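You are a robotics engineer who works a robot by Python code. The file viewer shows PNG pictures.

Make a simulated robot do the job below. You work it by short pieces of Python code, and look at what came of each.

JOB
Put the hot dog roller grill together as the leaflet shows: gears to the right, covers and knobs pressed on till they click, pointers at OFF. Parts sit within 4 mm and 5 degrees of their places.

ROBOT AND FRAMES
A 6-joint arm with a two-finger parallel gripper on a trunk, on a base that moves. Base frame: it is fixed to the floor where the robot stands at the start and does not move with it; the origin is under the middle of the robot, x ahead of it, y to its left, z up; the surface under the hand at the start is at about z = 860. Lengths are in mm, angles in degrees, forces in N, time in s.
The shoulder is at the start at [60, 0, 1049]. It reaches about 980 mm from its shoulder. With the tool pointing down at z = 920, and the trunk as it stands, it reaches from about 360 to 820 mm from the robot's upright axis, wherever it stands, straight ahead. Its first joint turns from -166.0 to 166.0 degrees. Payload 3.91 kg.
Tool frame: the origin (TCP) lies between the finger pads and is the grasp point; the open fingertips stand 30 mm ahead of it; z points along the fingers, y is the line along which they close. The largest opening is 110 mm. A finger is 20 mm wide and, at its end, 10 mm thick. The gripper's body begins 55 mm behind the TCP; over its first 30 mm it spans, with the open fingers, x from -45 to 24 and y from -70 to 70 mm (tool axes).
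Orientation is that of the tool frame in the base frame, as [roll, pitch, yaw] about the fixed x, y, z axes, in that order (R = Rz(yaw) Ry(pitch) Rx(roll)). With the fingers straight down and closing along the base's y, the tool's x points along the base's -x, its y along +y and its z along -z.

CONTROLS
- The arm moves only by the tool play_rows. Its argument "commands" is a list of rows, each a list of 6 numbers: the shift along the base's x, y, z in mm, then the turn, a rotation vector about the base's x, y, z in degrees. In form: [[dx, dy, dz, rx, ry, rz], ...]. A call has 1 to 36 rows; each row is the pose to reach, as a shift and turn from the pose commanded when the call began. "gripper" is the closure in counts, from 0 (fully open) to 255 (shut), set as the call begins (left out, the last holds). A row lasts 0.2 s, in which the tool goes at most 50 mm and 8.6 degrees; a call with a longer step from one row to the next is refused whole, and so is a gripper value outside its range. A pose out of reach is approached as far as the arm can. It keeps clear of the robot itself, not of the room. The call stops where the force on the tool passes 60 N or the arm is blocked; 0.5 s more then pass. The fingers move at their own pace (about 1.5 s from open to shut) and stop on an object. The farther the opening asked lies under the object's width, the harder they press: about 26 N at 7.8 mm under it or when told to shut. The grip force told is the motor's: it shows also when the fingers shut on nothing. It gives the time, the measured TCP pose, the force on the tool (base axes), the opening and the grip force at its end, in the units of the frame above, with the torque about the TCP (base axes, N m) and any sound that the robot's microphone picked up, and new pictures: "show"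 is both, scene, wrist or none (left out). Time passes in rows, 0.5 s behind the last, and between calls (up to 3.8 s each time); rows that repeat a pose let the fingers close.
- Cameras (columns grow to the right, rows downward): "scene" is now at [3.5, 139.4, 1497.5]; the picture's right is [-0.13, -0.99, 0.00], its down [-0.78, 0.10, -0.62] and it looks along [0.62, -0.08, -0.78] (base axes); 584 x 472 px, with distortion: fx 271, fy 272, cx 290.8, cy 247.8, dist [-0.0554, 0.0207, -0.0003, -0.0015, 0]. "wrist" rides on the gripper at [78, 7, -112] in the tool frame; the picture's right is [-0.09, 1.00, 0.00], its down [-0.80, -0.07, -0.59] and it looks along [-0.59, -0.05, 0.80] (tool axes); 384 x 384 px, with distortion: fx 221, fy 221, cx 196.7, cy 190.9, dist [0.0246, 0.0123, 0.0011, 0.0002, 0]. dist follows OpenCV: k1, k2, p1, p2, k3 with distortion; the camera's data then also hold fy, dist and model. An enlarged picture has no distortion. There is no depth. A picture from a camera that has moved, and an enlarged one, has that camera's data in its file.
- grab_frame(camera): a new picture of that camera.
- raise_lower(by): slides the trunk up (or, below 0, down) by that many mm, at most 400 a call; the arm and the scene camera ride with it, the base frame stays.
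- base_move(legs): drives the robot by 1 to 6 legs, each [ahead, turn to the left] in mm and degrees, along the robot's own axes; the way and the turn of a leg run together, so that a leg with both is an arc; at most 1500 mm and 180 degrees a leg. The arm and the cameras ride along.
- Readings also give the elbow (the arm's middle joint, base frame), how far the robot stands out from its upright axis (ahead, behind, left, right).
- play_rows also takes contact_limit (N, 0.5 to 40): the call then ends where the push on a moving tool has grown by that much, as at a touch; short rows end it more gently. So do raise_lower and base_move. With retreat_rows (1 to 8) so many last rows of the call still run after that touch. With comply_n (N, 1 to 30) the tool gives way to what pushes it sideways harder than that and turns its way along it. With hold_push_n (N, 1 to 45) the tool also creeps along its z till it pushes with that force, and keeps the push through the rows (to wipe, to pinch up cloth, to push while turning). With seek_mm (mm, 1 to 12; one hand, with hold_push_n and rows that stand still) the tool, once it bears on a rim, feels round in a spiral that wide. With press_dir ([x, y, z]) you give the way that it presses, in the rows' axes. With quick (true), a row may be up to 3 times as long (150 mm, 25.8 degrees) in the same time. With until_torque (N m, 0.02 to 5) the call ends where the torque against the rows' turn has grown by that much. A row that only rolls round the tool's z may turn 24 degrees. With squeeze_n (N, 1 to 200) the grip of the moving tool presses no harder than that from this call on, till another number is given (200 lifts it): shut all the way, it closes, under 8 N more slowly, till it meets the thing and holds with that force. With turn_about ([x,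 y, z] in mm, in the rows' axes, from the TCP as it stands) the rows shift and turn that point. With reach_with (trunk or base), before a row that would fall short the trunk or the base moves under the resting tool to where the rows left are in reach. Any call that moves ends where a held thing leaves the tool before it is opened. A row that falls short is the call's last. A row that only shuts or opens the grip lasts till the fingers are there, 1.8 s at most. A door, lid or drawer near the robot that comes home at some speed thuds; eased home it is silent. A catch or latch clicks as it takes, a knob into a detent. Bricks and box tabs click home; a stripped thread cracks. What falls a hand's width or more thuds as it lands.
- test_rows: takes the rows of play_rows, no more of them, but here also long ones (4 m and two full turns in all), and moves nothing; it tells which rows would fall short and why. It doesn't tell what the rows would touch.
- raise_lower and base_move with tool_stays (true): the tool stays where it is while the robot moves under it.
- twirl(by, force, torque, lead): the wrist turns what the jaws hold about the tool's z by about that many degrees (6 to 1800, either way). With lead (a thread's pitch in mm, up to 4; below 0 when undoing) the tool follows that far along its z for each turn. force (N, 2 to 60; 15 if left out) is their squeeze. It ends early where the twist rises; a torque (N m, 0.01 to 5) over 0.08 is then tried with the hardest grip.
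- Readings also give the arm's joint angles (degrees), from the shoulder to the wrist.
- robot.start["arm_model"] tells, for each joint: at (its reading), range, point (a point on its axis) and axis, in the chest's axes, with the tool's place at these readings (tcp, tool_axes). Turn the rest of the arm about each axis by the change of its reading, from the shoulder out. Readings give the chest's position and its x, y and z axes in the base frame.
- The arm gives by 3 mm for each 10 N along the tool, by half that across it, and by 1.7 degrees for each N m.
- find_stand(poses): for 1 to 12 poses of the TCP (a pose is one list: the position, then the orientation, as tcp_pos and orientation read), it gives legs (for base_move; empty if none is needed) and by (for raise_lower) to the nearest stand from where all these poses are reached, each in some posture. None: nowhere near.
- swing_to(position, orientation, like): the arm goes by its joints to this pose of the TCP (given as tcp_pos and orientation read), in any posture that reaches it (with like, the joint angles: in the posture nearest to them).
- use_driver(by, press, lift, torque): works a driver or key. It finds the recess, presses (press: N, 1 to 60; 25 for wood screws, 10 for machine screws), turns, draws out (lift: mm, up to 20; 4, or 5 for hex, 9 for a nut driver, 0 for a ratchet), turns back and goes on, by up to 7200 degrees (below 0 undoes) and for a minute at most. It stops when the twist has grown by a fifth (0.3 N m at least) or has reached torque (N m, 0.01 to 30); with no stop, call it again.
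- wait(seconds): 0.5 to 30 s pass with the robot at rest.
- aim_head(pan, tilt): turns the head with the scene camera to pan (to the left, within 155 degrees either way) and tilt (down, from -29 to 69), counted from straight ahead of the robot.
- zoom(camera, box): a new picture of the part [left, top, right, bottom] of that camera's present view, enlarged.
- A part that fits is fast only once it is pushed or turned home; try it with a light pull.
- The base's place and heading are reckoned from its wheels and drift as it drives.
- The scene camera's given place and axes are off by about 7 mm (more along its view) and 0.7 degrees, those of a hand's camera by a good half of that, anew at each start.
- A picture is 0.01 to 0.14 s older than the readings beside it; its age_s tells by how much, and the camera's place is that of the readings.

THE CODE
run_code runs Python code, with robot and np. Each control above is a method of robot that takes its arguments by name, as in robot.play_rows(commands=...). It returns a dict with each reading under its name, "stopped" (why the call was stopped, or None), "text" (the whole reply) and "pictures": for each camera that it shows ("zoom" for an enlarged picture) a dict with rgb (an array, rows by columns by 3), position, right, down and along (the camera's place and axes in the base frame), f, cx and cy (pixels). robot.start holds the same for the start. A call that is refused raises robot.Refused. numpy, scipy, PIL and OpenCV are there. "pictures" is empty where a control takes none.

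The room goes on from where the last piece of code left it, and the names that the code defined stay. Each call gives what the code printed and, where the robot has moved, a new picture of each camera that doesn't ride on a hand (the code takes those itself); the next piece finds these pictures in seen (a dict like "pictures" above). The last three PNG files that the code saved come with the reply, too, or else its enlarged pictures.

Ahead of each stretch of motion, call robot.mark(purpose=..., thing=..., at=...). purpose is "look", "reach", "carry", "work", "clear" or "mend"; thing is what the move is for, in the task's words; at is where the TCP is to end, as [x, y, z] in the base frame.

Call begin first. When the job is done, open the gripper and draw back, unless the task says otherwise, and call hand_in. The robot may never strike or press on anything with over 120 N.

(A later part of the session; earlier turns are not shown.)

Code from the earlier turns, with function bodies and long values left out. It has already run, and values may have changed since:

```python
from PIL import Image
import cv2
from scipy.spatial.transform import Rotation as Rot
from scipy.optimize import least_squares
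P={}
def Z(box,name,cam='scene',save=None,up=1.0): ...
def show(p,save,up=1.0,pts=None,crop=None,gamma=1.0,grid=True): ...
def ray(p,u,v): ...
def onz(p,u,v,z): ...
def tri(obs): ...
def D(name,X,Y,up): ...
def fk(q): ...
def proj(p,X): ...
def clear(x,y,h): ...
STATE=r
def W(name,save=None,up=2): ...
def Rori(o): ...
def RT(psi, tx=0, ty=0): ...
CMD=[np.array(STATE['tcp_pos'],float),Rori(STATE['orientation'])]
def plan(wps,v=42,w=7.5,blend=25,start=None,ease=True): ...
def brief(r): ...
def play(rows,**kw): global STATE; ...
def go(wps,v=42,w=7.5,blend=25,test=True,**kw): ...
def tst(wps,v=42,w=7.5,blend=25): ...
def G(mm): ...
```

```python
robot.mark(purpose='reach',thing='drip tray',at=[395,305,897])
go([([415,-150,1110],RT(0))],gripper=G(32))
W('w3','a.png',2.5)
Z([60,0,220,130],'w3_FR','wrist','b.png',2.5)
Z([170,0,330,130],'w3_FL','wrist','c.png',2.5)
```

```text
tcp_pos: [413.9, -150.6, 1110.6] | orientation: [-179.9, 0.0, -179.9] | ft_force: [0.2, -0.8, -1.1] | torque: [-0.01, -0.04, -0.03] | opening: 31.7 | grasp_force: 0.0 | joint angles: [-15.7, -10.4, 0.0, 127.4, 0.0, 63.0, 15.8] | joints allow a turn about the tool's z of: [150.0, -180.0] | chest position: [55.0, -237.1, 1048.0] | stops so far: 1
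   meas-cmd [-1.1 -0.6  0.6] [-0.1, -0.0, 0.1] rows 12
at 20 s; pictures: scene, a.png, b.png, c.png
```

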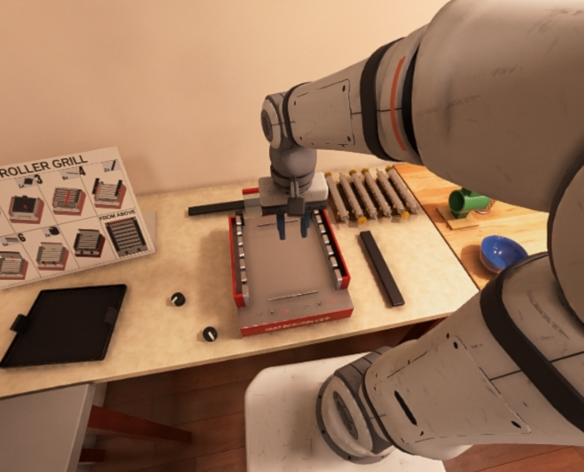

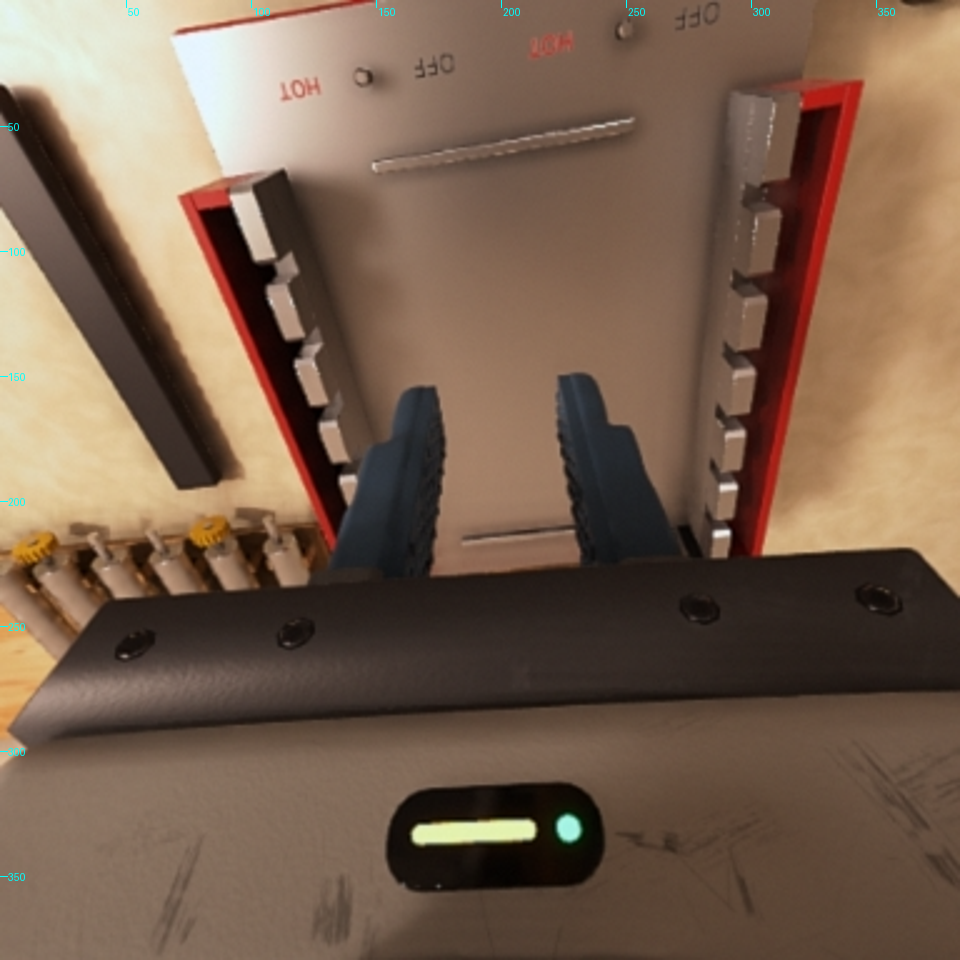

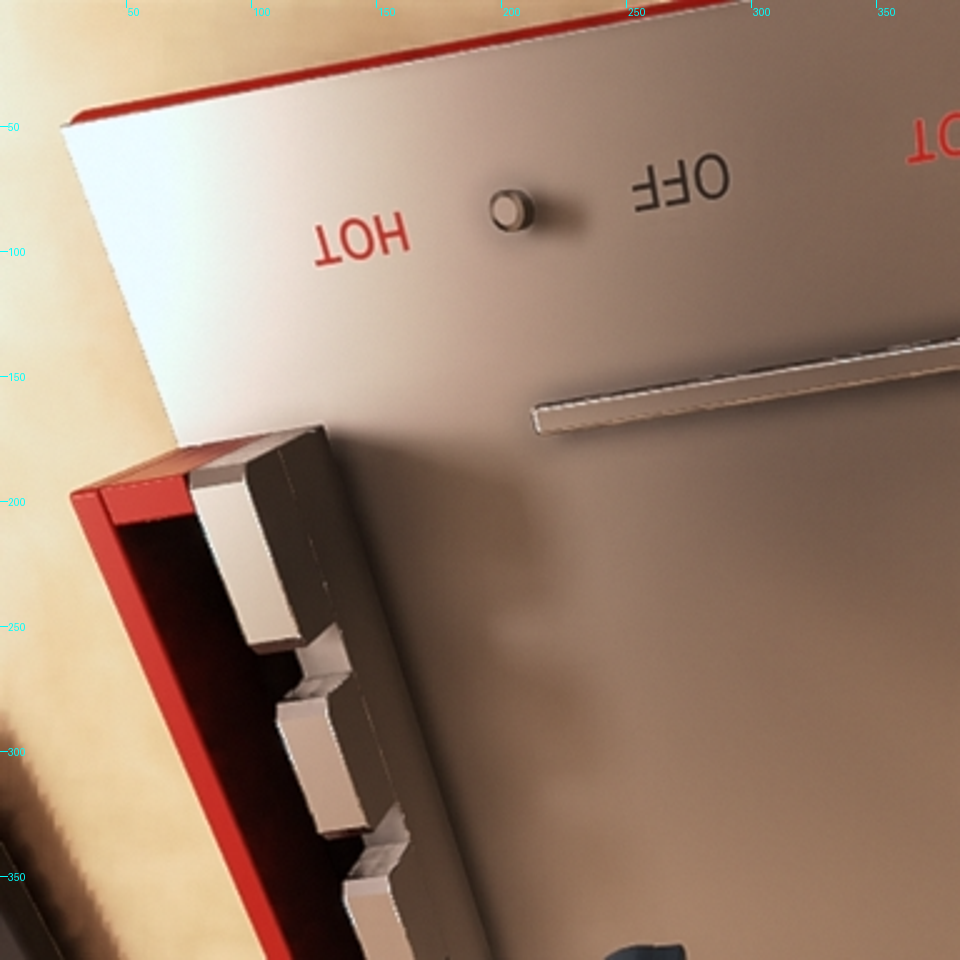

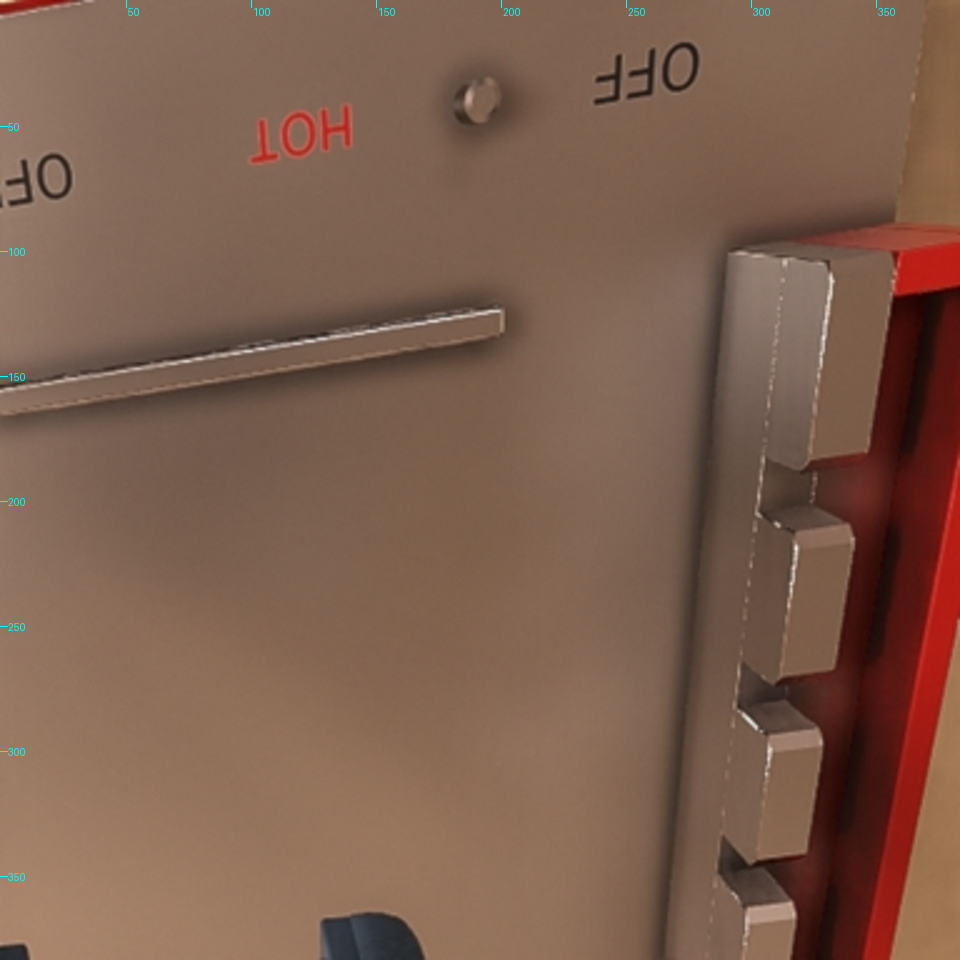

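```python
Z([125,10,165,50],'w3_shR','wrist');Z([230,0,270,40],'w3_shL','wrist')
Image.fromarray(np.hstack([P['w3_shR']['rgb'],P['w3_shL']['rgb']])).resize((1152,576),Image.BICUBIC).save('a.png')
Z([145,130,265,250],'w3_fing','wrist','b.png',2.5)
Z([262,200,326,252],'s3_fing','scene','c.png',2)
Z([250,20,384,230],'w3_L','wrist');Z([0,150,150,260],'w3_rol','wrist');Z([60,100,180,230],'w3_R','wrist')
```

```text
at 20 s; pictures: a.png, b.png, c.png
```

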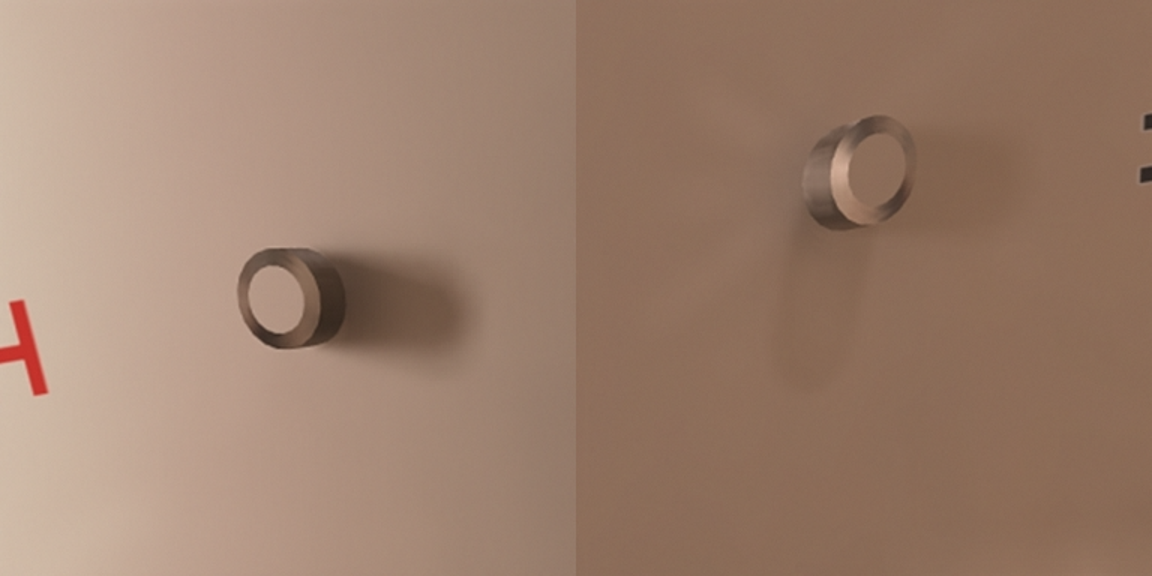

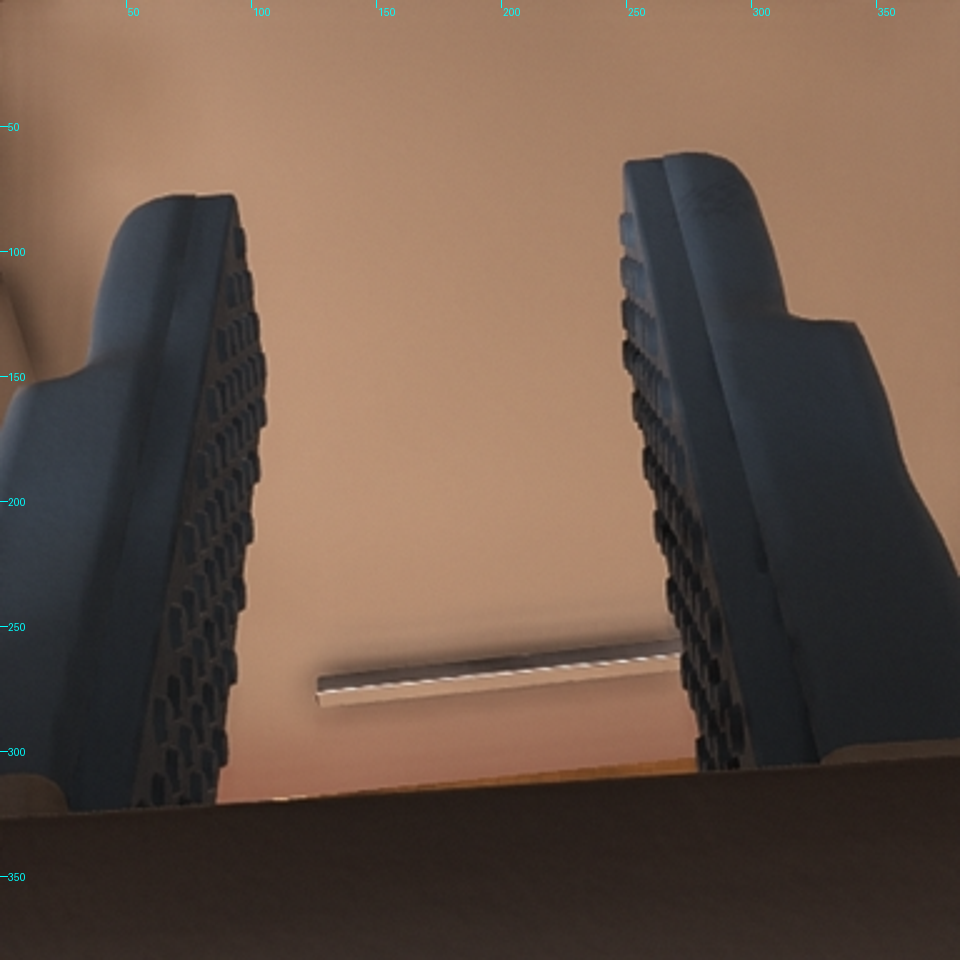

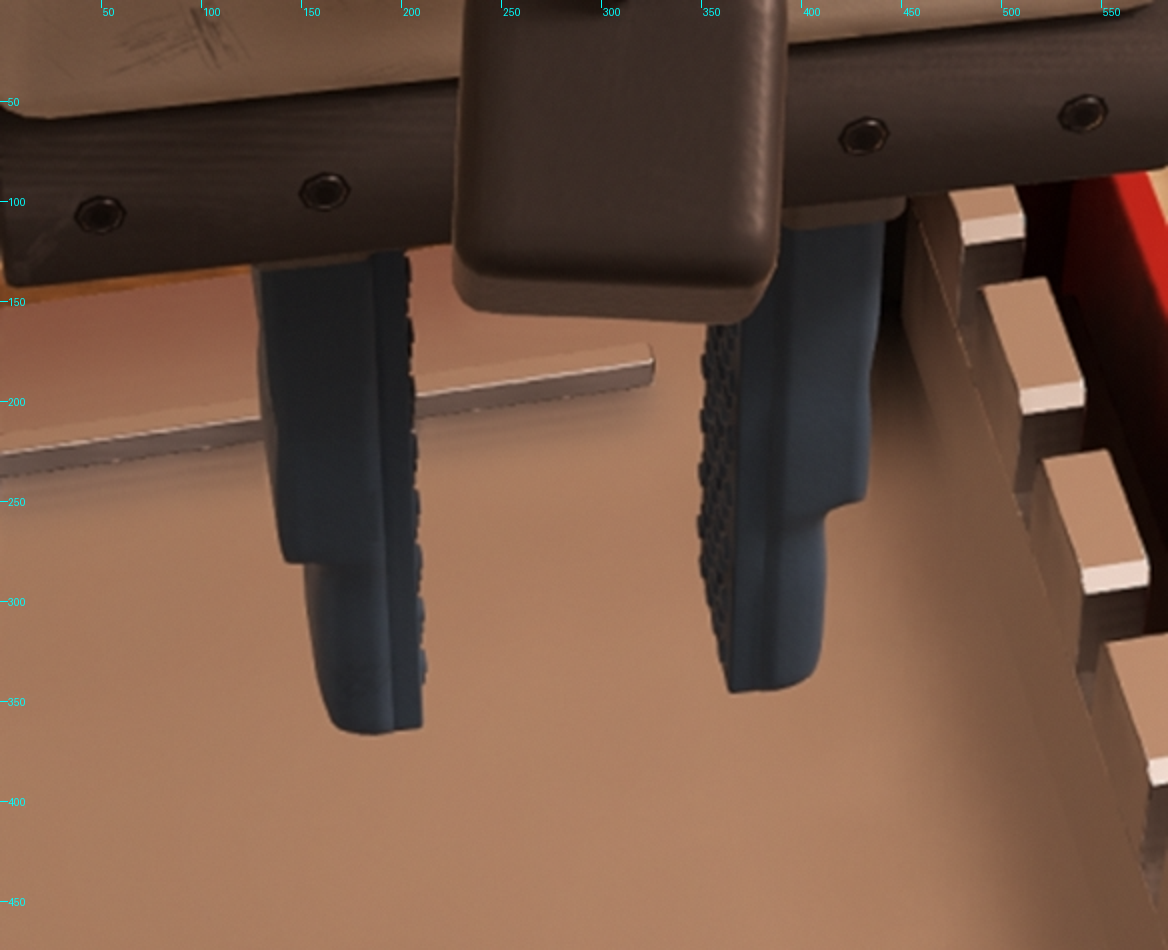

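```python
show(P['w3_L'],'a.png',2.5);show(P['w3_rol'],'b.png',2.5);show(P['s2_sh'],'c.png',2)
for k in ('s_front','s1_grill','s2_gF','s3_fing','w_front','w2_rol','w3_FR','w3'):
    p=P[k];print(k,p['position'],np.round(np.r_[p['right'],p['down'],p['along']],4).tolist(),p['f'],p['cx'],p['cy'])
    if k[0]=='w':
        R=Rori(p['ori']).as_matrix();print('   tool',R.T@(p['position']-p['tcp']),np.round(R.T@p['along'],4).tolist(),np.round(R.T@p['right'],4).tolist())
```

```text
s_front [   3.5  139.4 1497.5] [-0.1312, -0.9914, 0.0, -0.7759, 0.1027, -0.6224, 0.617, -0.0817, -0.7827] 1286.4 -138.9 142.1
s1_grill [  92.6 -129.4 1497.5] [-0.763, -0.6464, 0.0, -0.5061, 0.5974, -0.6221, 0.4021, -0.4747, -0.7829] 623.6 590.3 41.8
s2_gF [  58.1  -95.8 1497.5] [-0.1304, -0.9915, 0.0, -0.7764, 0.1021, -0.622, 0.6166, -0.0812, -0.783] 1204.6 281.5 14.7
s3_fing [  57.9  -95.7 1497.5] [-0.1304, -0.9915, 0.0001, -0.7763, 0.102, -0.6221, 0.6167, -0.0812, -0.783] 2468.0 262.2 435.8
w_front [ 226.7 -279.2 1332.2] [0.0891, 0.996, 0.0004, 0.8018, -0.072, 0.5933, 0.591, -0.0525, -0.805] 452.2 6.5 275.5
   tool [  79.4    7.6 -111.2] [-0.5911, -0.0515, 0.805] [-0.0874, 0.9962, -0.0004]
w2_rol [ 283.5 -512.8 1332.1] [0.0871, 0.9962, 0.0007, 0.7994, -0.0703, 0.5967, 0.5944, -0.0514, -0.8024] 609.0 101.0 160.1
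   tool [  79.3    5.8 -111.3] [-0.5928, -0.0521, 0.8035] [-0.0906, 0.9959, -0.0023]
w3_FR [ 337.2 -142.9 1221. ] [0.0885, 0.9961, 0.0017, 0.8001, -0.072, 0.5955, 0.5933, -0.0514, -0.8034] 536.2 327.5 466.5
   tool [  76.7    7.6 -110.4] [-0.5932, -0.051, 0.8035] [-0.0902, 0.9959, -0.0034]
w3 [ 337.2 -142.9 1221. ] [0.0885, 0.9961, 0.0017, 0.8001, -0.072, 0.5955, 0.5933, -0.0514, -0.8034] 221.0 196.7 190.9
   tool [  76.7    7.6 -110.4] [-0.5932, -0.051, 0.8035] [-0.0902, 0.9959, -0.0034]
at 20 s; pictures: a.png, b.png, c.png
```

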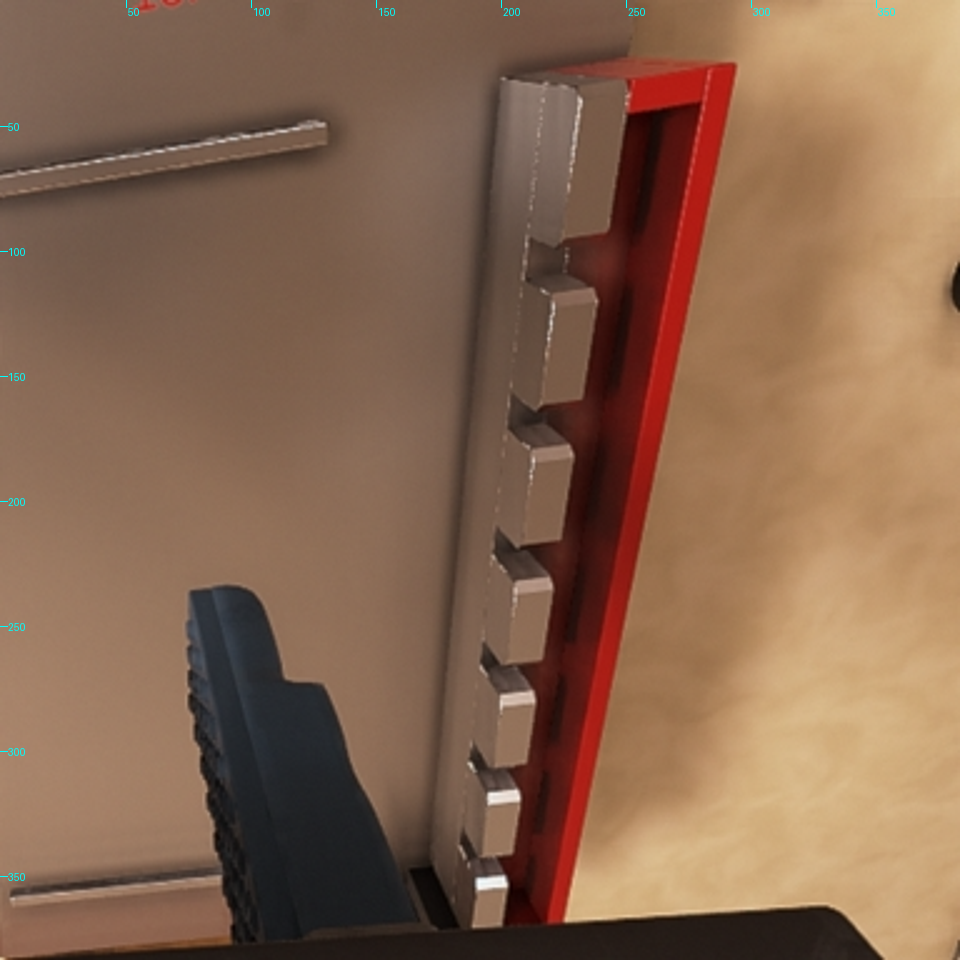

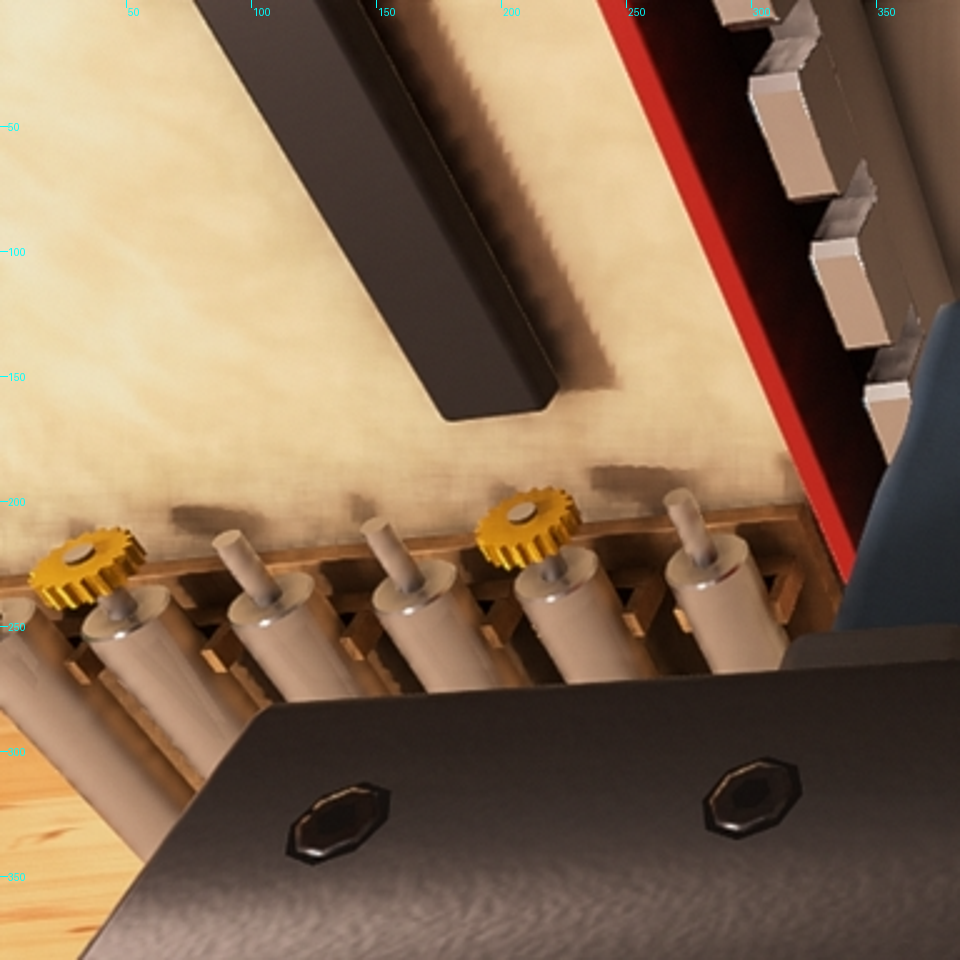

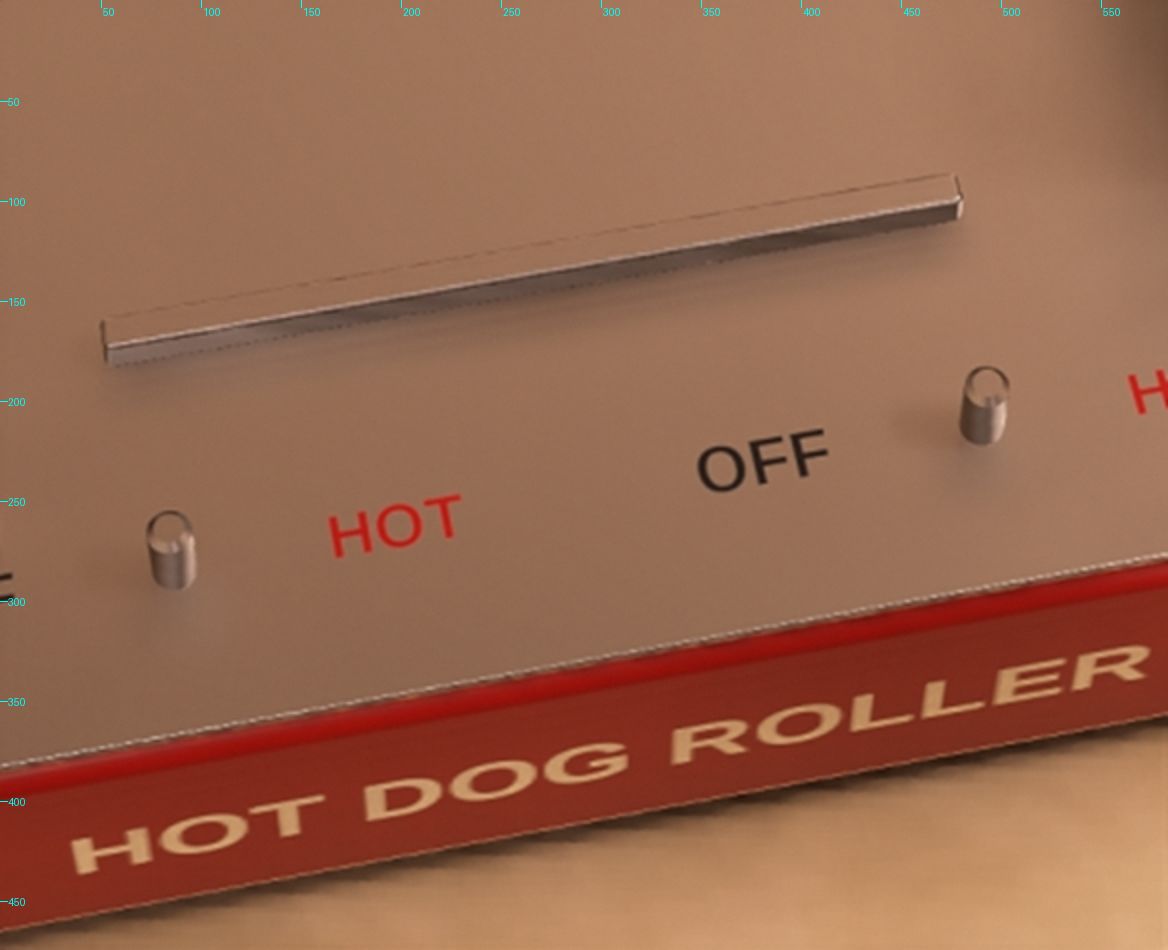

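```python
a_=np.radians(5.05);t_=np.radians(36.5)
Mr=np.array([-np.sin(a_),np.cos(a_),0]);Ma=np.array([-np.sin(t_)*np.cos(a_),-np.sin(t_)*np.sin(a_),np.cos(t_)]);Md=np.cross(Ma,Mr)
MR=np.c_[Mr,Md,Ma];MP=np.array([78.0,6.9,-111.6])
def camR(p):
    U,_,V=np.linalg.svd(np.c_[p['right'],p['down'],p['along']]);return U@V
def toolpose(p):
    R=camR(p)@MR.T; return np.array(p['position'])-R@MP,R
PAR={};PRI={}
def par(n,v,s=None):
    PAR[n]=float(v)
    if s: PRI[n]=(float(v),s)
for c,(st,sr) in {'s':(6,.7),'w':(3,.45)}.items():
    for i in range(3): par(f'{c}t{i}',0,st);par(f'{c}r{i}',0,sr)
    par(c+'f',0,.002)
for st in(0,1):
    par(f'o{st}x',0,10);par(f'o{st}y',0,10);par(f'o{st}a',0,2)
def view(n):
    v=n.split('_')[0]; return {'s':'s0','w':'w0'}.get(v,v)
def cam(n,q=None):
    q=q or PAR;p=P[n];v=view(n);c=v[0];R=p.setdefault('R0',camR(p))
    pos=p['position']+R@np.array([q[f'{c}t{i}']+q.get(f'{v}t{i}',0) for i in range(3)])
    R=R@cv2.Rodrigues(np.radians([q[f'{c}r{i}']+q.get(f'{v}r{i}',0) for i in range(3)]))[0]
    if v[1:] in('0','1'):
        o='o'+v[1:];Q=Rz(q[o+'a']);c0=np.array([400,-150,0]);pos=Q@(pos-c0)+c0+[q[o+'x'],q[o+'y'],0];R=Q@R
    d={k:p[k] for k in('cx','cy','dist','rgb') if k in p};d.update(position=pos,right=R[:,0],down=R[:,1],along=R[:,2],f=p['f']*(1+q[c+'f']),fy=p.get('fy',p['f'])*(1+q[c+'f']))
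    return d
def Rz(a):
    c,s=np.cos(np.radians(a)),np.sin(np.radians(a));return np.array([[c,-s,0],[s,c,0],[0,0,1]])
for n,v in dict(gx=310,gy=-147,gz=920,ga=2.5,Wd=131,a0=50,a1=300,Wo=131,Hr=46,a_s=22,b_s=55,h_s=11,Wi=101,Wj=111,Ht=48,sl=87,pit=35,gt=7).items(): par(n,v,50)
par('fx',10,1.5);par('fz',30,.5);par('fe',.7,.7)
def gp(a,b,h,q=None):
    q=q or PAR;return Rz(q['ga'])@np.array([a,b,h],float)+[q['gx'],q['gy'],q['gz']]
PT={}
for S,s in(('L',1),('R',-1)):
    PT['F'+S]=lambda q,s=s:gp(0,s*q['Wd'],0,q)
    PT['sh'+S]=lambda q,s=s:gp(q['a_s'],s*q['b_s'],q['h_s'],q)
    PT[f'w{S}t']=lambda q,s=s:gp(q['a0'],s*q['Wo'],q['Hr'],q)
    PT[f'w{S}b']=lambda q,s=s:gp(q['a0'],s*q['Wo'],0,q)
    PT[f'w{S}Bt']=lambda q,s=s:gp(q['a1'],s*q['Wo'],q['Hr'],q)
    PT[f'i{S}b']=lambda q,s=s:gp(q['a0'],s*q['Wi'],0,q)
    for k in range(7):
        for io,wn in(('i','Wi'),('o','Wj')):
            PT[f'{S}{k}f{io}']=lambda q,s=s,k=k,wn=wn:gp(q['sl']+(k-1)*q['pit']+q['gt'],s*q[wn],q['Ht'],q)
            PT[f'{S}{k}b{io}']=lambda q,s=s,k=k,wn=wn:gp(q['sl']+k*q['pit']-q['gt'],s*q[wn],q['Ht'],q)
def fing(wn,op):
    t,R=toolpose(P[wn])
    for nm,sx,sy in(('cp',1,1),('cm',1,-1),('fp',-1,1),('fm',-1,-1)):
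        PT[view(wn)+nm]=lambda q,sx=sx,sy=sy:t+R@np.array([sx*q['fx'],sy*(op/2+q['fe']),q['fz']])
fing('w3',31.8);fing('w2',110);fing('w0',110)
def free(n,X):
    for i in range(3):par(f'{n}_{i}',X[i],100)
    PT[n]=lambda q:np.array([q[f'{n}_{i}'] for i in range(3)])
OBS={}
def ob(pic,up,sig=1.5,**kw):
    v=view(pic)
    if v+'t0' not in PAR:
        for i in range(3): par(f'{v}t{i}',0,.25);par(f'{v}r{i}',0,.04)
    for n,(X,Y) in kw.items():
        if n not in PT: free(n,onz(cam(pic),X/up-.5,Y/up-.5,890))
        OBS.setdefault(pic,{})[n]=(X/up-.5,Y/up-.5,sig/up,up)
EXTRA=[]
def BA(verbose=3):
    names=list(PAR)
    def res(x):
        q=dict(zip(names,x));out=[];cache={}
        for pic,o in OBS.items():
            X=np.array([cache[n] if n in cache else cache.setdefault(n,PT[n](q)) for n in o]);a=np.array(list(o.values()))
            out.append(((proj(cam(pic,q),X)-a[:,:2])/a[:,2:3]).ravel())
        out.append([(q[n]-v)/s for n,(v,s) in PRI.items()])
        for e in EXTRA: out.append(np.atleast_1d(e(q)))
        return np.concatenate(out)
    s=least_squares(res,[PAR[n] for n in names],loss='soft_l1',f_scale=2,x_scale='jac',max_nfev=25,ftol=1e-5)
    PAR.update(zip(names,s.x));global SD;SD=dict(zip(names,np.sqrt(np.diag(np.linalg.inv(s.jac.T@s.jac)))))
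    print('cost',round(2*s.cost),len(s.fun)-len(names))
    for pic,o in OBS.items():
        e={n:(proj(cam(pic),PT[n](PAR))[0]-a[:2])*a[3] for n,a in o.items()}
        bad={n:np.round(v,1).tolist() for n,v in e.items() if np.abs(v).max()>verbose}
        if bad:print(pic,bad)
def pp(names): print(', '.join(f'{n}={PAR[n]:.2f}±{SD[n]:.2f}' for n in names.split()))
ob('s_front',2,FL=(144,692),FR=(1104,513),shL=(410,538),shR=(809,465),wLt=(103,419),wRt=(1079,249),wLb=(87,522),wRb=(1010,358),iRb=(911,376),iLb=(195,503))
ob('w_front',2.5,FL=(867,88),FR=(69,218),shL=(630,209),shR=(297,260),wLt=(921,293),wRt=(90,412),wLb=(833,251),wRb=(85,362),iLb=(746,264),iRb=(166,352))
ob('s1_grill',2,FL=(574,913),FR=(1032,405),wLt=(438,802),wRt=(941,299),wLBt=(125,413),wRBt=(619,52),iLb=(554,756),iRb=(913,385))
ob('s2_gF',2,FL=(101,749),FR=(1129,562),wLt=(53,473),wRt=(1099,295),wLb=(86,561),wRb=(1070,391),iLb=(201,541),iRb=(962,408),R0bi=(954,225),R0bo=(990,220),R1fi=(939,182),R1fo=(974,176),R1bi=(915,114),R1bo=(950,110),R2fi=(903,74),R2fo=(936,69),L0bo=(129,360),L0bi=(168,354),L1fo=(126,315),L1fi=(163,309),L1bo=(118,242),L1bi=(156,237),L2fo=(115,199),L2fi=(152,194),L2bo=(109,132),L2bi=(145,127),L3fo=(106,92),L3fi=(141,87))
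ob('s2_sh',2,shL=(169,530),shR=(987,385))
ob('s2_gB',2,wLBt=(65,414),wRBt=(979,289),L6fo=(145,471),L6fi=(180,466),L5bo=(148,507),L5bi=(183,503),L5fo=(153,567),L5fi=(189,562),L4bo=(156,606),L4bi=(192,601),L4fo=(162,669),L4fi=(199,664),R6fi=(900,366),R6fo=(934,362),R5bi=(911,400),R5bo=(945,396),R5fi=(931,455),R5fo=(965,451),R4bi=(944,491),R4bo=(978,487),R4fi=(964,549),R4fo=(999,545))
ob('s0_gBL',2,wLBt=(135,356),wRBt=(1141,213))
ob('s0_gBR',2,wRBt=(479,282),r1=(692,511),r2=(851,489),r3=(1004,470),r4=(1154,449))
ob('w2_cov2',2.5,FR=(757,77),wRt=(807,307),wRb=(717,279))
ob('w3_FR',2.5,FR=(61,126),wRt=(70,494),wRb=(181,447),iRb=(324,426),R0bo=(249,644),R0bi=(301,637),R1fo=(277,720),R1fi=(327,714),R1bo=(319,831),R1bi=(368,825),R2fo=(343,896),R2fi=(390,892))
ob('w3_L',2.5,wLt=(737,63),iLb=(502,77),L1fi=(554,306),L1fo=(597,301),L1bi=(541,405),L1bo=(583,399),L2fi=(533,461),L2fo=(573,456),L2bi=(522,545),L2bo=(561,540),L3fi=(515,594),L3fo=(552,589),L4fi=(500,707),L4fo=(535,703),L5fi=(487,804),L5fo=(520,801),L6fi=(476,890),L6fo=(507,887))
ob('w3_shR',1.5,2,shR=(276,299));ob('w3_shL',1.5,2,shL=(301,170))
ob('w3_rol',2.5,R2fo=(750,94),R2fi=(800,90),R2bo=(788,198),R2bi=(836,193),R3fo=(812,257),R3fi=(859,254),R4fo=(865,401),R4fi=(909,398),r1=(679,497),r2=(522,512),r3=(375,526),r4=(227,540),r5=(79,553))
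ob('s3_fing',2,2,R6fi=(961,223),R6fo=(1023,213),R5bi=(983,286),R5bo=(1045,277),R5fi=(1020,388),R5fo=(1084,379),R4bi=(1043,458),R4bo=(1107,449),R4fi=(1082,566),R4fo=(1147,557),w3cp=(423,727),w3cm=(730,692))
ob('w3_fing',2.5,w3cp=(625,161),w3cm=(235,194))
ob('w0',2,w0cm=(238,319),w0fm=(254,362))
ob('s2_rol',2,r1=(355,769),r2=(520,747),r3=(677,730),r4=(834,708),r5=(994,687),r6=(1145,667))
ob('s1_rol',2,r1=(571,823),r2=(692,728),r3=(800,642),r4=(908,562),r5=(1011,482),r6=(1104,408),wRBt=(219,789))
ob('w2_rol',2.5,r1=(812,346),r2=(674,357),r3=(543,370),r4=(411,382),r5=(277,396),r6=(150,409),w2cp=(829,87),w2fp=(805,259))
ob('s2_tray',2,2,tfi=(899,440),tfo=(927,441),tbi=(943,317),tbo=(971,315),ufo=(81,513),ufi=(108,512),ubo=(157,384),ubi=(185,382),leaf1=(353,74))
ob('s0_trayR',2,2,tfi=(560,459),tfo=(599,458),tbi=(577,308),tbo=(614,305))
ob('s0_tray',2,2,ufo=(148,488),ufi=(177,486),ubo=(190,368),ubi=(217,366),leaf1=(272,85))
import time;t=time.time();BA();print(time.time()-t)
GN='gx gy gz ga Wd a0 a1 Wo Hr a_s b_s h_s Wi Wj Ht sl pit gt';CN='st0 st1 st2 sr0 sr1 sr2 wt0 wt1 wt2 wr0 wr1 wr2 fx fz fe'
pp(GN);pp(CN);pp('o0x o0y o0a o1x o1y o1a');print(PAR['sf'],PAR['wf'])
for n in 'r1 r2 r3 r4 r5 r6 tfi tfo tbi tbo ufo ufi ubo ubi'.split():print(n,PT[n](PAR))
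```

```text
cost 354 380
w_front {'FL': [5.1, 0.9], 'iLb': [-3.4, -0.2]}
s1_grill {'iLb': [3.6, -0.5]}
w2_cov2 {'FR': [7.0, 0.7]}
w3_shL {'shL': [-3.1, -0.0]}
s3_fing {'R4fi': [-0.6, 3.0]}
w0 {'w0cm': [19.1, 23.5], 'w0fm': [17.6, 23.6]}
3.6074564456939697
gx=309.66±0.63, gy=-144.87±0.23, gz=919.28±0.88, ga=2.47±0.08, Wd=131.66±0.27, a0=51.27±0.17, a1=299.84±0.60, Wo=132.46±0.22, Hr=47.81±0.30, a_s=23.03±0.17, b_s=55.27±0.13, h_s=10.84±0.37, Wi=102.37±0.19, Wj=112.02±0.21, Ht=47.76±0.33, sl=86.11±0.25, pit=36.06±0.08, gt=6.99±0.05
st0=2.18±0.73, st1=1.89±0.81, st2=5.75±1.77, sr0=-0.07±0.07, sr1=0.01±0.07, sr2=0.87±0.07, wt0=-1.70±0.28, wt1=-1.05±0.45, wt2=1.52±1.00, wr0=0.40±0.09, wr1=-0.15±0.07, wr2=0.34±0.07, fx=9.85±0.14, fz=29.67±0.53, fe=1.10±0.12
o0x=-7.74±0.50, o0y=-4.74±0.47, o0a=-0.70±0.06, o1x=-2.21±0.86, o1y=4.48±0.93, o1a=0.71±0.08
0.0005739804224554083 -0.0017712866861260925
r1 [ 601.2 -345.3  887.5]
r2 [ 602.  -393.5  887.8]
r3 [ 602.7 -439.6  887.8]
r4 [ 603.8 -486.5  887.6]
r5 [ 604.9 -534.9  887.6]
r6 [ 606.3 -581.2  887.5]
tfi [375.1 309.5 894.7]
tfo [373.3 301.  895.8]
tbi [412.7 307.2 895.7]
tbo [412.  299.1 895.9]
ufo [386.  528.9 895.7]
ufi [384.7 520.5 896.8]
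ubo [423.8 526.4 896.2]
ubi [423.7 519.4 895.4]
at 20 s; pictures: none, as the robot has not moved
```

```python
del OBS['w0']
go([([400,150,1040],RT(-2)),([393.3,304.2,965],RT(-2.9))],blend=80)
W('w4','a.png',2.5)
Z([130,40,270,180],'w4_tab','wrist');show(P['w4_tab'],'b.png',2.5,gamma=.55)
print(toolpose(P['w4'])[0])
u,v=proj(cam('s2'),[393,304,930])[0];Z([int(u-40),int(v-35),int(u+40),int(v+35)],'s4_fing');show(P['s4_fing'],'c.png',2,gamma=.55)
```

```text
tcp_pos: [393.3, 305.0, 965.9] | orientation: [179.9, -0.1, 177.0] | ft_force: [-0.1, -0.1, -0.3] | torque: [-0.03, 0.02, -0.01] | opening: 31.7 | grasp_force: 0.0 | joint angles: [-62.6, 38.0, 0.0, 85.0, 0.2, 57.0, 65.8] | joints allow a turn about the tool's z of: [100.0, -230.0] | chest position: [55.0, -237.0, 1048.0] | stops so far: 1
   meas-cmd [0.  0.8 0.9] [0.11, 0.09, -0.1] rows 14
[392.  305.1 966.3]
at 23 s; pictures: scene, a.png, b.png, c.png
```

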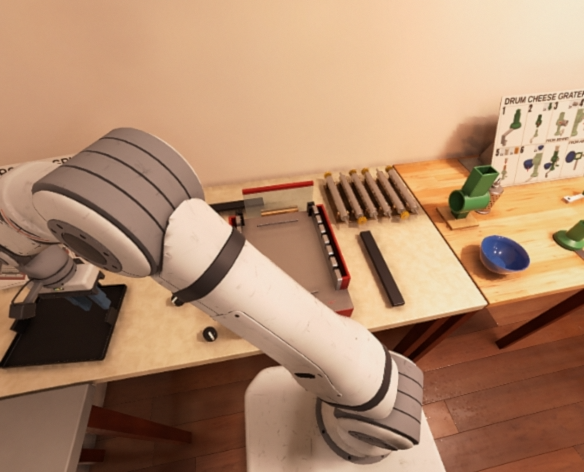

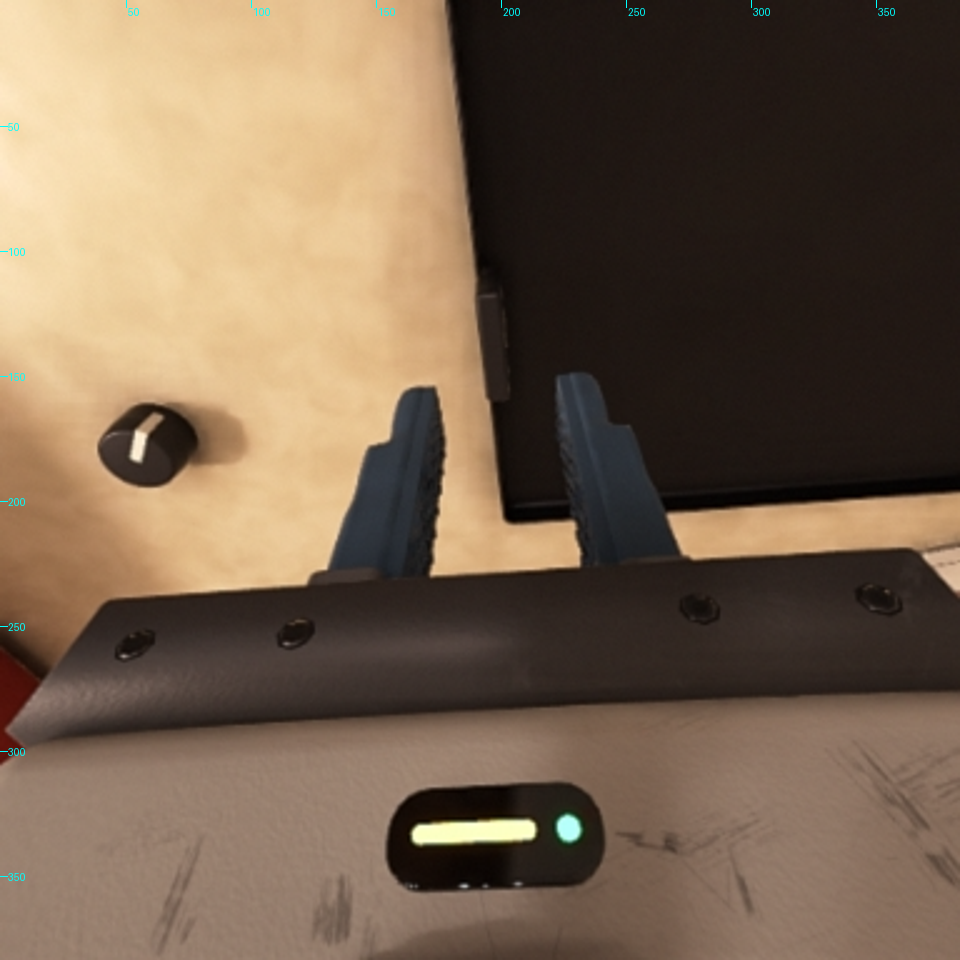

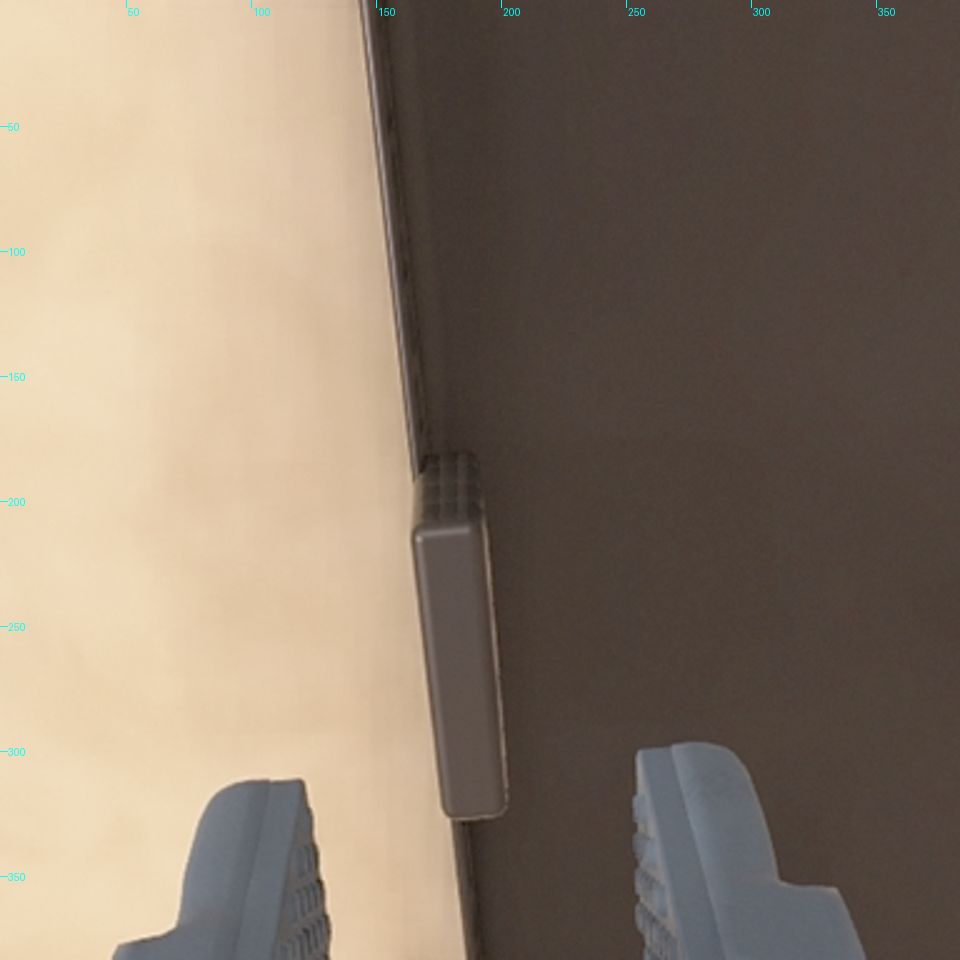

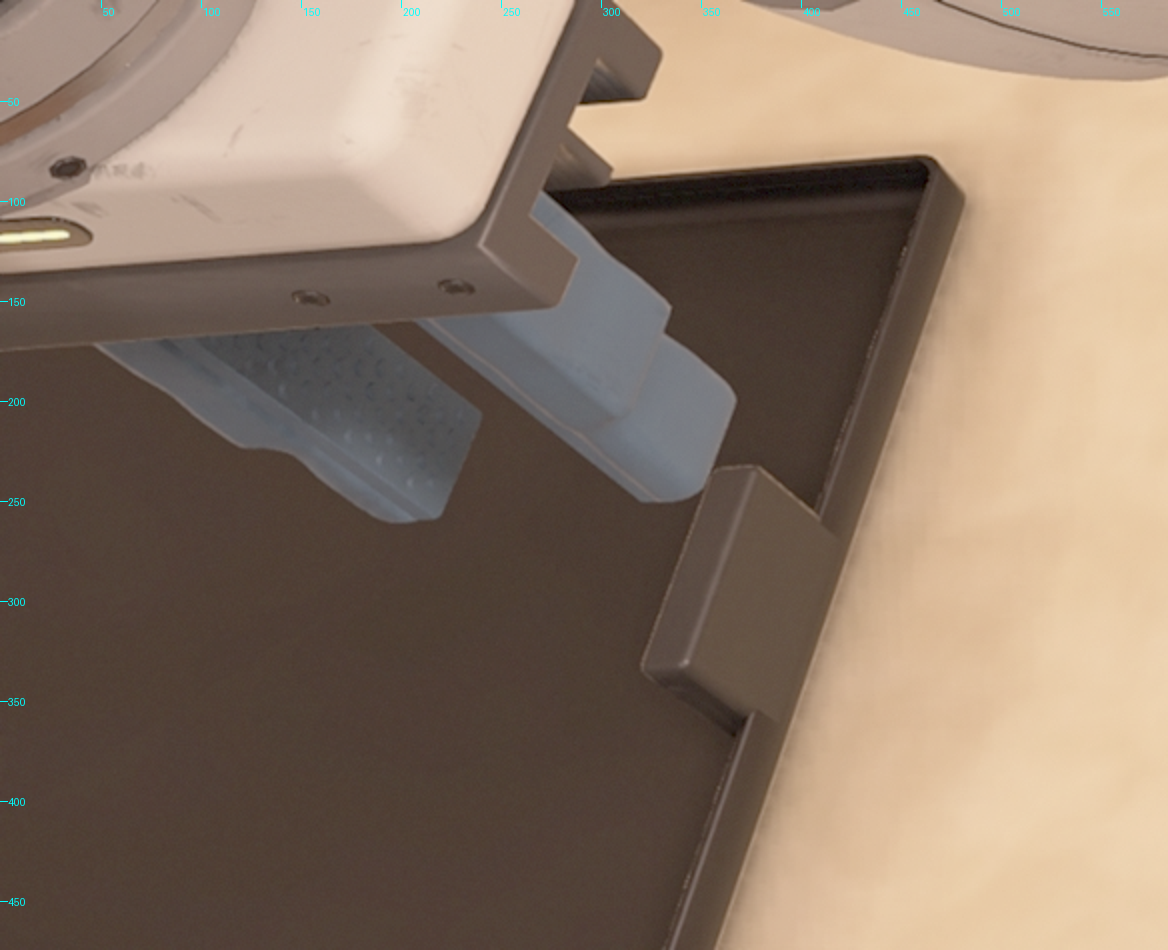

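```python
Z([30,148,90,208],'w4_k1','wrist')
fing('w4',31.8)
ob('w4_tab',2.5,2.5,tfo=(415,533),tfi=(481,524),tbo=(446,820),tbi=(506,814),w4cp=(638,750),w4cm=(303,779))
ob('s4_fing',2,2,tfi=(643,666),tfo=(686,666),tbi=(716,468),tbo=(757,465),w4cp=(439,517),w4fp=(482,413))
for n,v in dict(Wi=102,Wj=112,Wo=132,pit=36,b_s=55).items(): PRI[n]=(v,v*.002)
BA();pp(GN);pp(CN)
for n in 'tfi tfo tbi tbo ufo ufi ubo ubi'.split():print(n,PT[n](PAR))
def oz(pic,X,Y,up,z): return onz(cam(pic),X/up-.5,Y/up-.5,z)
def gl(X): return Rz(-PAR['ga'])@(np.array(X)-gp(0,0,0))
def T3(*o): return tri([(cam(p),X/up-.5,Y/up-.5) for p,X,Y,up in o])
gz=PAR['gz']
print('front rib: front bottom',gl(oz('s2_sh',109,365,2,gz)),gl(oz('s2_sh',959,219,2,gz)))
for h in(4,5,6):print(h,'top front',gl(oz('s2_sh',107,346,2,gz+h)),'top back',gl(oz('s2_sh',103,320,2,gz+h)),gl(oz('s2_sh',954,173,2,gz+h)))
print('back rib front bottom',gl(oz('s3_fing',653,384,2,gz)),gl(oz('w3_fing',319,677,2.5,gz)))
for z in (860,870):
  print(z,'tray edge',oz('w4_tab',359,0,2.5,z),oz('w4_tab',467,958,2.5,z))
  print(' far rim',oz('w4',530,523,2.5,z),oz('w4',955,492,2.5,z),oz('s2_tray',400,176,2,z),oz('s2_tray',1050,123,2,z))
  print(' near bottom',oz('s2_tray',40,849,2,z),oz('s2_tray',860,770,2,z),'right bottom',oz('s2_tray',905,735,2,z),oz('s2_tray',1098,160,2,z))
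```

```text
cost 175 400
w_front {'FL': [4.9, 0.9], 'iLb': [-3.3, -0.4]}
s1_grill {'iLb': [3.7, -0.5]}
w2_cov2 {'FR': [6.6, 1.2]}
w3_FR {'wRb': [-3.0, 1.4]}
w3_shL {'shL': [-5.0, -0.5]}
w4_tab {'tfi': [-0.3, 4.7]}
gx=309.48±0.44, gy=-145.30±0.17, gz=919.14±0.76, ga=2.72±0.05, Wd=131.56±0.19, a0=51.26±0.16, a1=299.77±0.41, Wo=132.36±0.12, Hr=47.81±0.29, a_s=23.09±0.17, b_s=55.15±0.09, h_s=10.86±0.36, Wi=102.29±0.10, Wj=111.95±0.11, Ht=47.84±0.32, sl=86.12±0.21, pit=36.04±0.05, gt=7.00±0.05
st0=3.64±0.58, st1=2.32±0.75, st2=6.38±1.33, sr0=-0.05±0.07, sr1=-0.15±0.06, sr2=0.66±0.04, wt0=-2.15±0.23, wt1=-1.52±0.41, wt2=1.25±0.76, wr0=0.25±0.08, wr1=0.00±0.06, wr2=0.21±0.05, fx=9.96±0.11, fz=29.91±0.50, fe=1.07±0.10
tfi [372.2 308.8 894.9]
tfo [371.4 301.  895.1]
tbi [410.6 307.  894.9]
tbo [409.7 298.9 895.7]
ufo [383.1 528.9 895. ]
ufi [381.8 520.5 896.1]
ubo [420.9 526.6 895.5]
ubi [420.9 519.6 894.7]
front rib: front bottom [53.8 59.6  0. ] [ 53.6 -59.7   0. ]
4 top front [54.5 59.5  4. ] top back [58.5 59.5  4. ] [ 58.7 -60.    4. ]
5 top front [54.  59.5  5. ] top back [58.  59.5  5. ] [ 58.1 -59.8   5. ]
6 top front [53.5 59.5  6. ] top back [57.5 59.5  6. ] [ 57.6 -59.6   6. ]
back rib front bottom [294.  -59.6   0. ] [294.4 -59.3   0. ]
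860 tray edge [319.9 302.1 860. ] [455.5 295.6 860. ]
 far rim [501.5 306.6 860. ] [511.5 512.1 860. ] [509.1 521.5 860. ] [499.5 316.  860. ]
 near bottom [303.5 528.  860. ] [293.8 315.4 860. ] right bottom [301.7 305.9 860. ] [482.7 296.9 860. ]
870 tray edge [319.6 302.7 870. ] [448.9 296.4 870. ]
 far rim [492.8 307.  870. ] [502.4 503.  870. ] [502.  511.6 870. ] [492.5 309.4 870. ]
 near bottom [299.6 518.1 870. ] [290.1 308.8 870. ] right bottom [297.9 299.5 870. ] [476.  290.6 870. ]
at 23 s; pictures: 088_zoom.png
```

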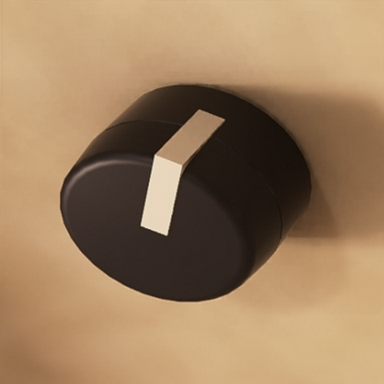

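```python
go([([392,303.4,898],RT(-2.8))],v=25)
play([[0]*6],gripper=255)
Z([130,90,270,230],'w5_tab','wrist');print(toolpose(P['w5_tab'])[0]);W('w5')
robot.mark(purpose='carry',thing='drip tray',at=[596,-132,958])
go([([392,303.4,935],None)],v=15)
Z([130,90,270,230],'w6_tab','wrist');print(toolpose(P['w6_tab'])[0]);W('w6')
def side(names,save,up=1.5,gamma=.55):
    a=np.hstack([P[n]['rgb'] for n in names]);a=(255*(a/255.)**gamma).astype(np.uint8)
    Image.fromarray(a).resize((int(a.shape[1]*up),int(a.shape[0]*up)),Image.BICUBIC).save(save)
side(['w5_tab','w6_tab'],'a.png');side(['w5','w6'],'b.png')
```

```text
tcp_pos: [391.1, 302.6, 898.4] | orientation: [179.9, -0.1, 177.0] | ft_force: [0.0, -0.3, -0.6] | torque: [0.0, -0.02, 0.01] | opening: 31.7 | grasp_force: 0.1 | joint angles: [-62.7, 42.8, 0.0, 88.0, 0.2, 49.1, 65.7] | joints allow a turn about the tool's z of: [100.0, -230.0] | chest position: [55.0, -237.1, 1048.0] | stops so far: 1
   meas-cmd [-0.9 -0.8  0.4] [0.1, 0.09, -0.2] rows 5
tcp_pos: [391.1, 302.6, 898.5] | orientation: [180.0, -0.1, 177.0] | ft_force: [-1.1, -0.3, -0.7] | mean force: [-0.05, 0.01, -0.12] | torque: [-0.04, 0.01, 0.07] | opening: 8.7 | grasp_force: 25.7 | joint angles: [-62.7, 42.9, 0.0, 87.9, 0.2, 49.3, 65.7] | joints allow a turn about the tool's z of: [100.0, -230.0] | chest position: [55.0, -237.0, 1048.0] | stops so far: 1
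   meas-cmd [-0.9 -0.8  0.5] [0.01, 0.1, -0.2] rows 1
[390.2 301.9 897.6]
tcp_pos: [391.9, 301.9, 935.1] | orientation: [179.9, 0.0, 176.9] | ft_force: [-0.1, -0.1, -2.9] | torque: [-0.27, 0.0, 0.02] | opening: 8.7 | grasp_force: 25.8 | joint angles: [-62.6, 39.9, 0.0, 87.1, 0.2, 52.9, 65.7] | joints allow a turn about the tool's z of: [100.0, -230.0] | chest position: [55.1, -236.9, 1048.0] | stops so far: 1
   meas-cmd [-0.1 -1.5  0.1] [0.1, -0.01, -0.3] rows 5
[391.1 303.  933.2]
at 27 s; pictures: scene, a.png, b.png
```

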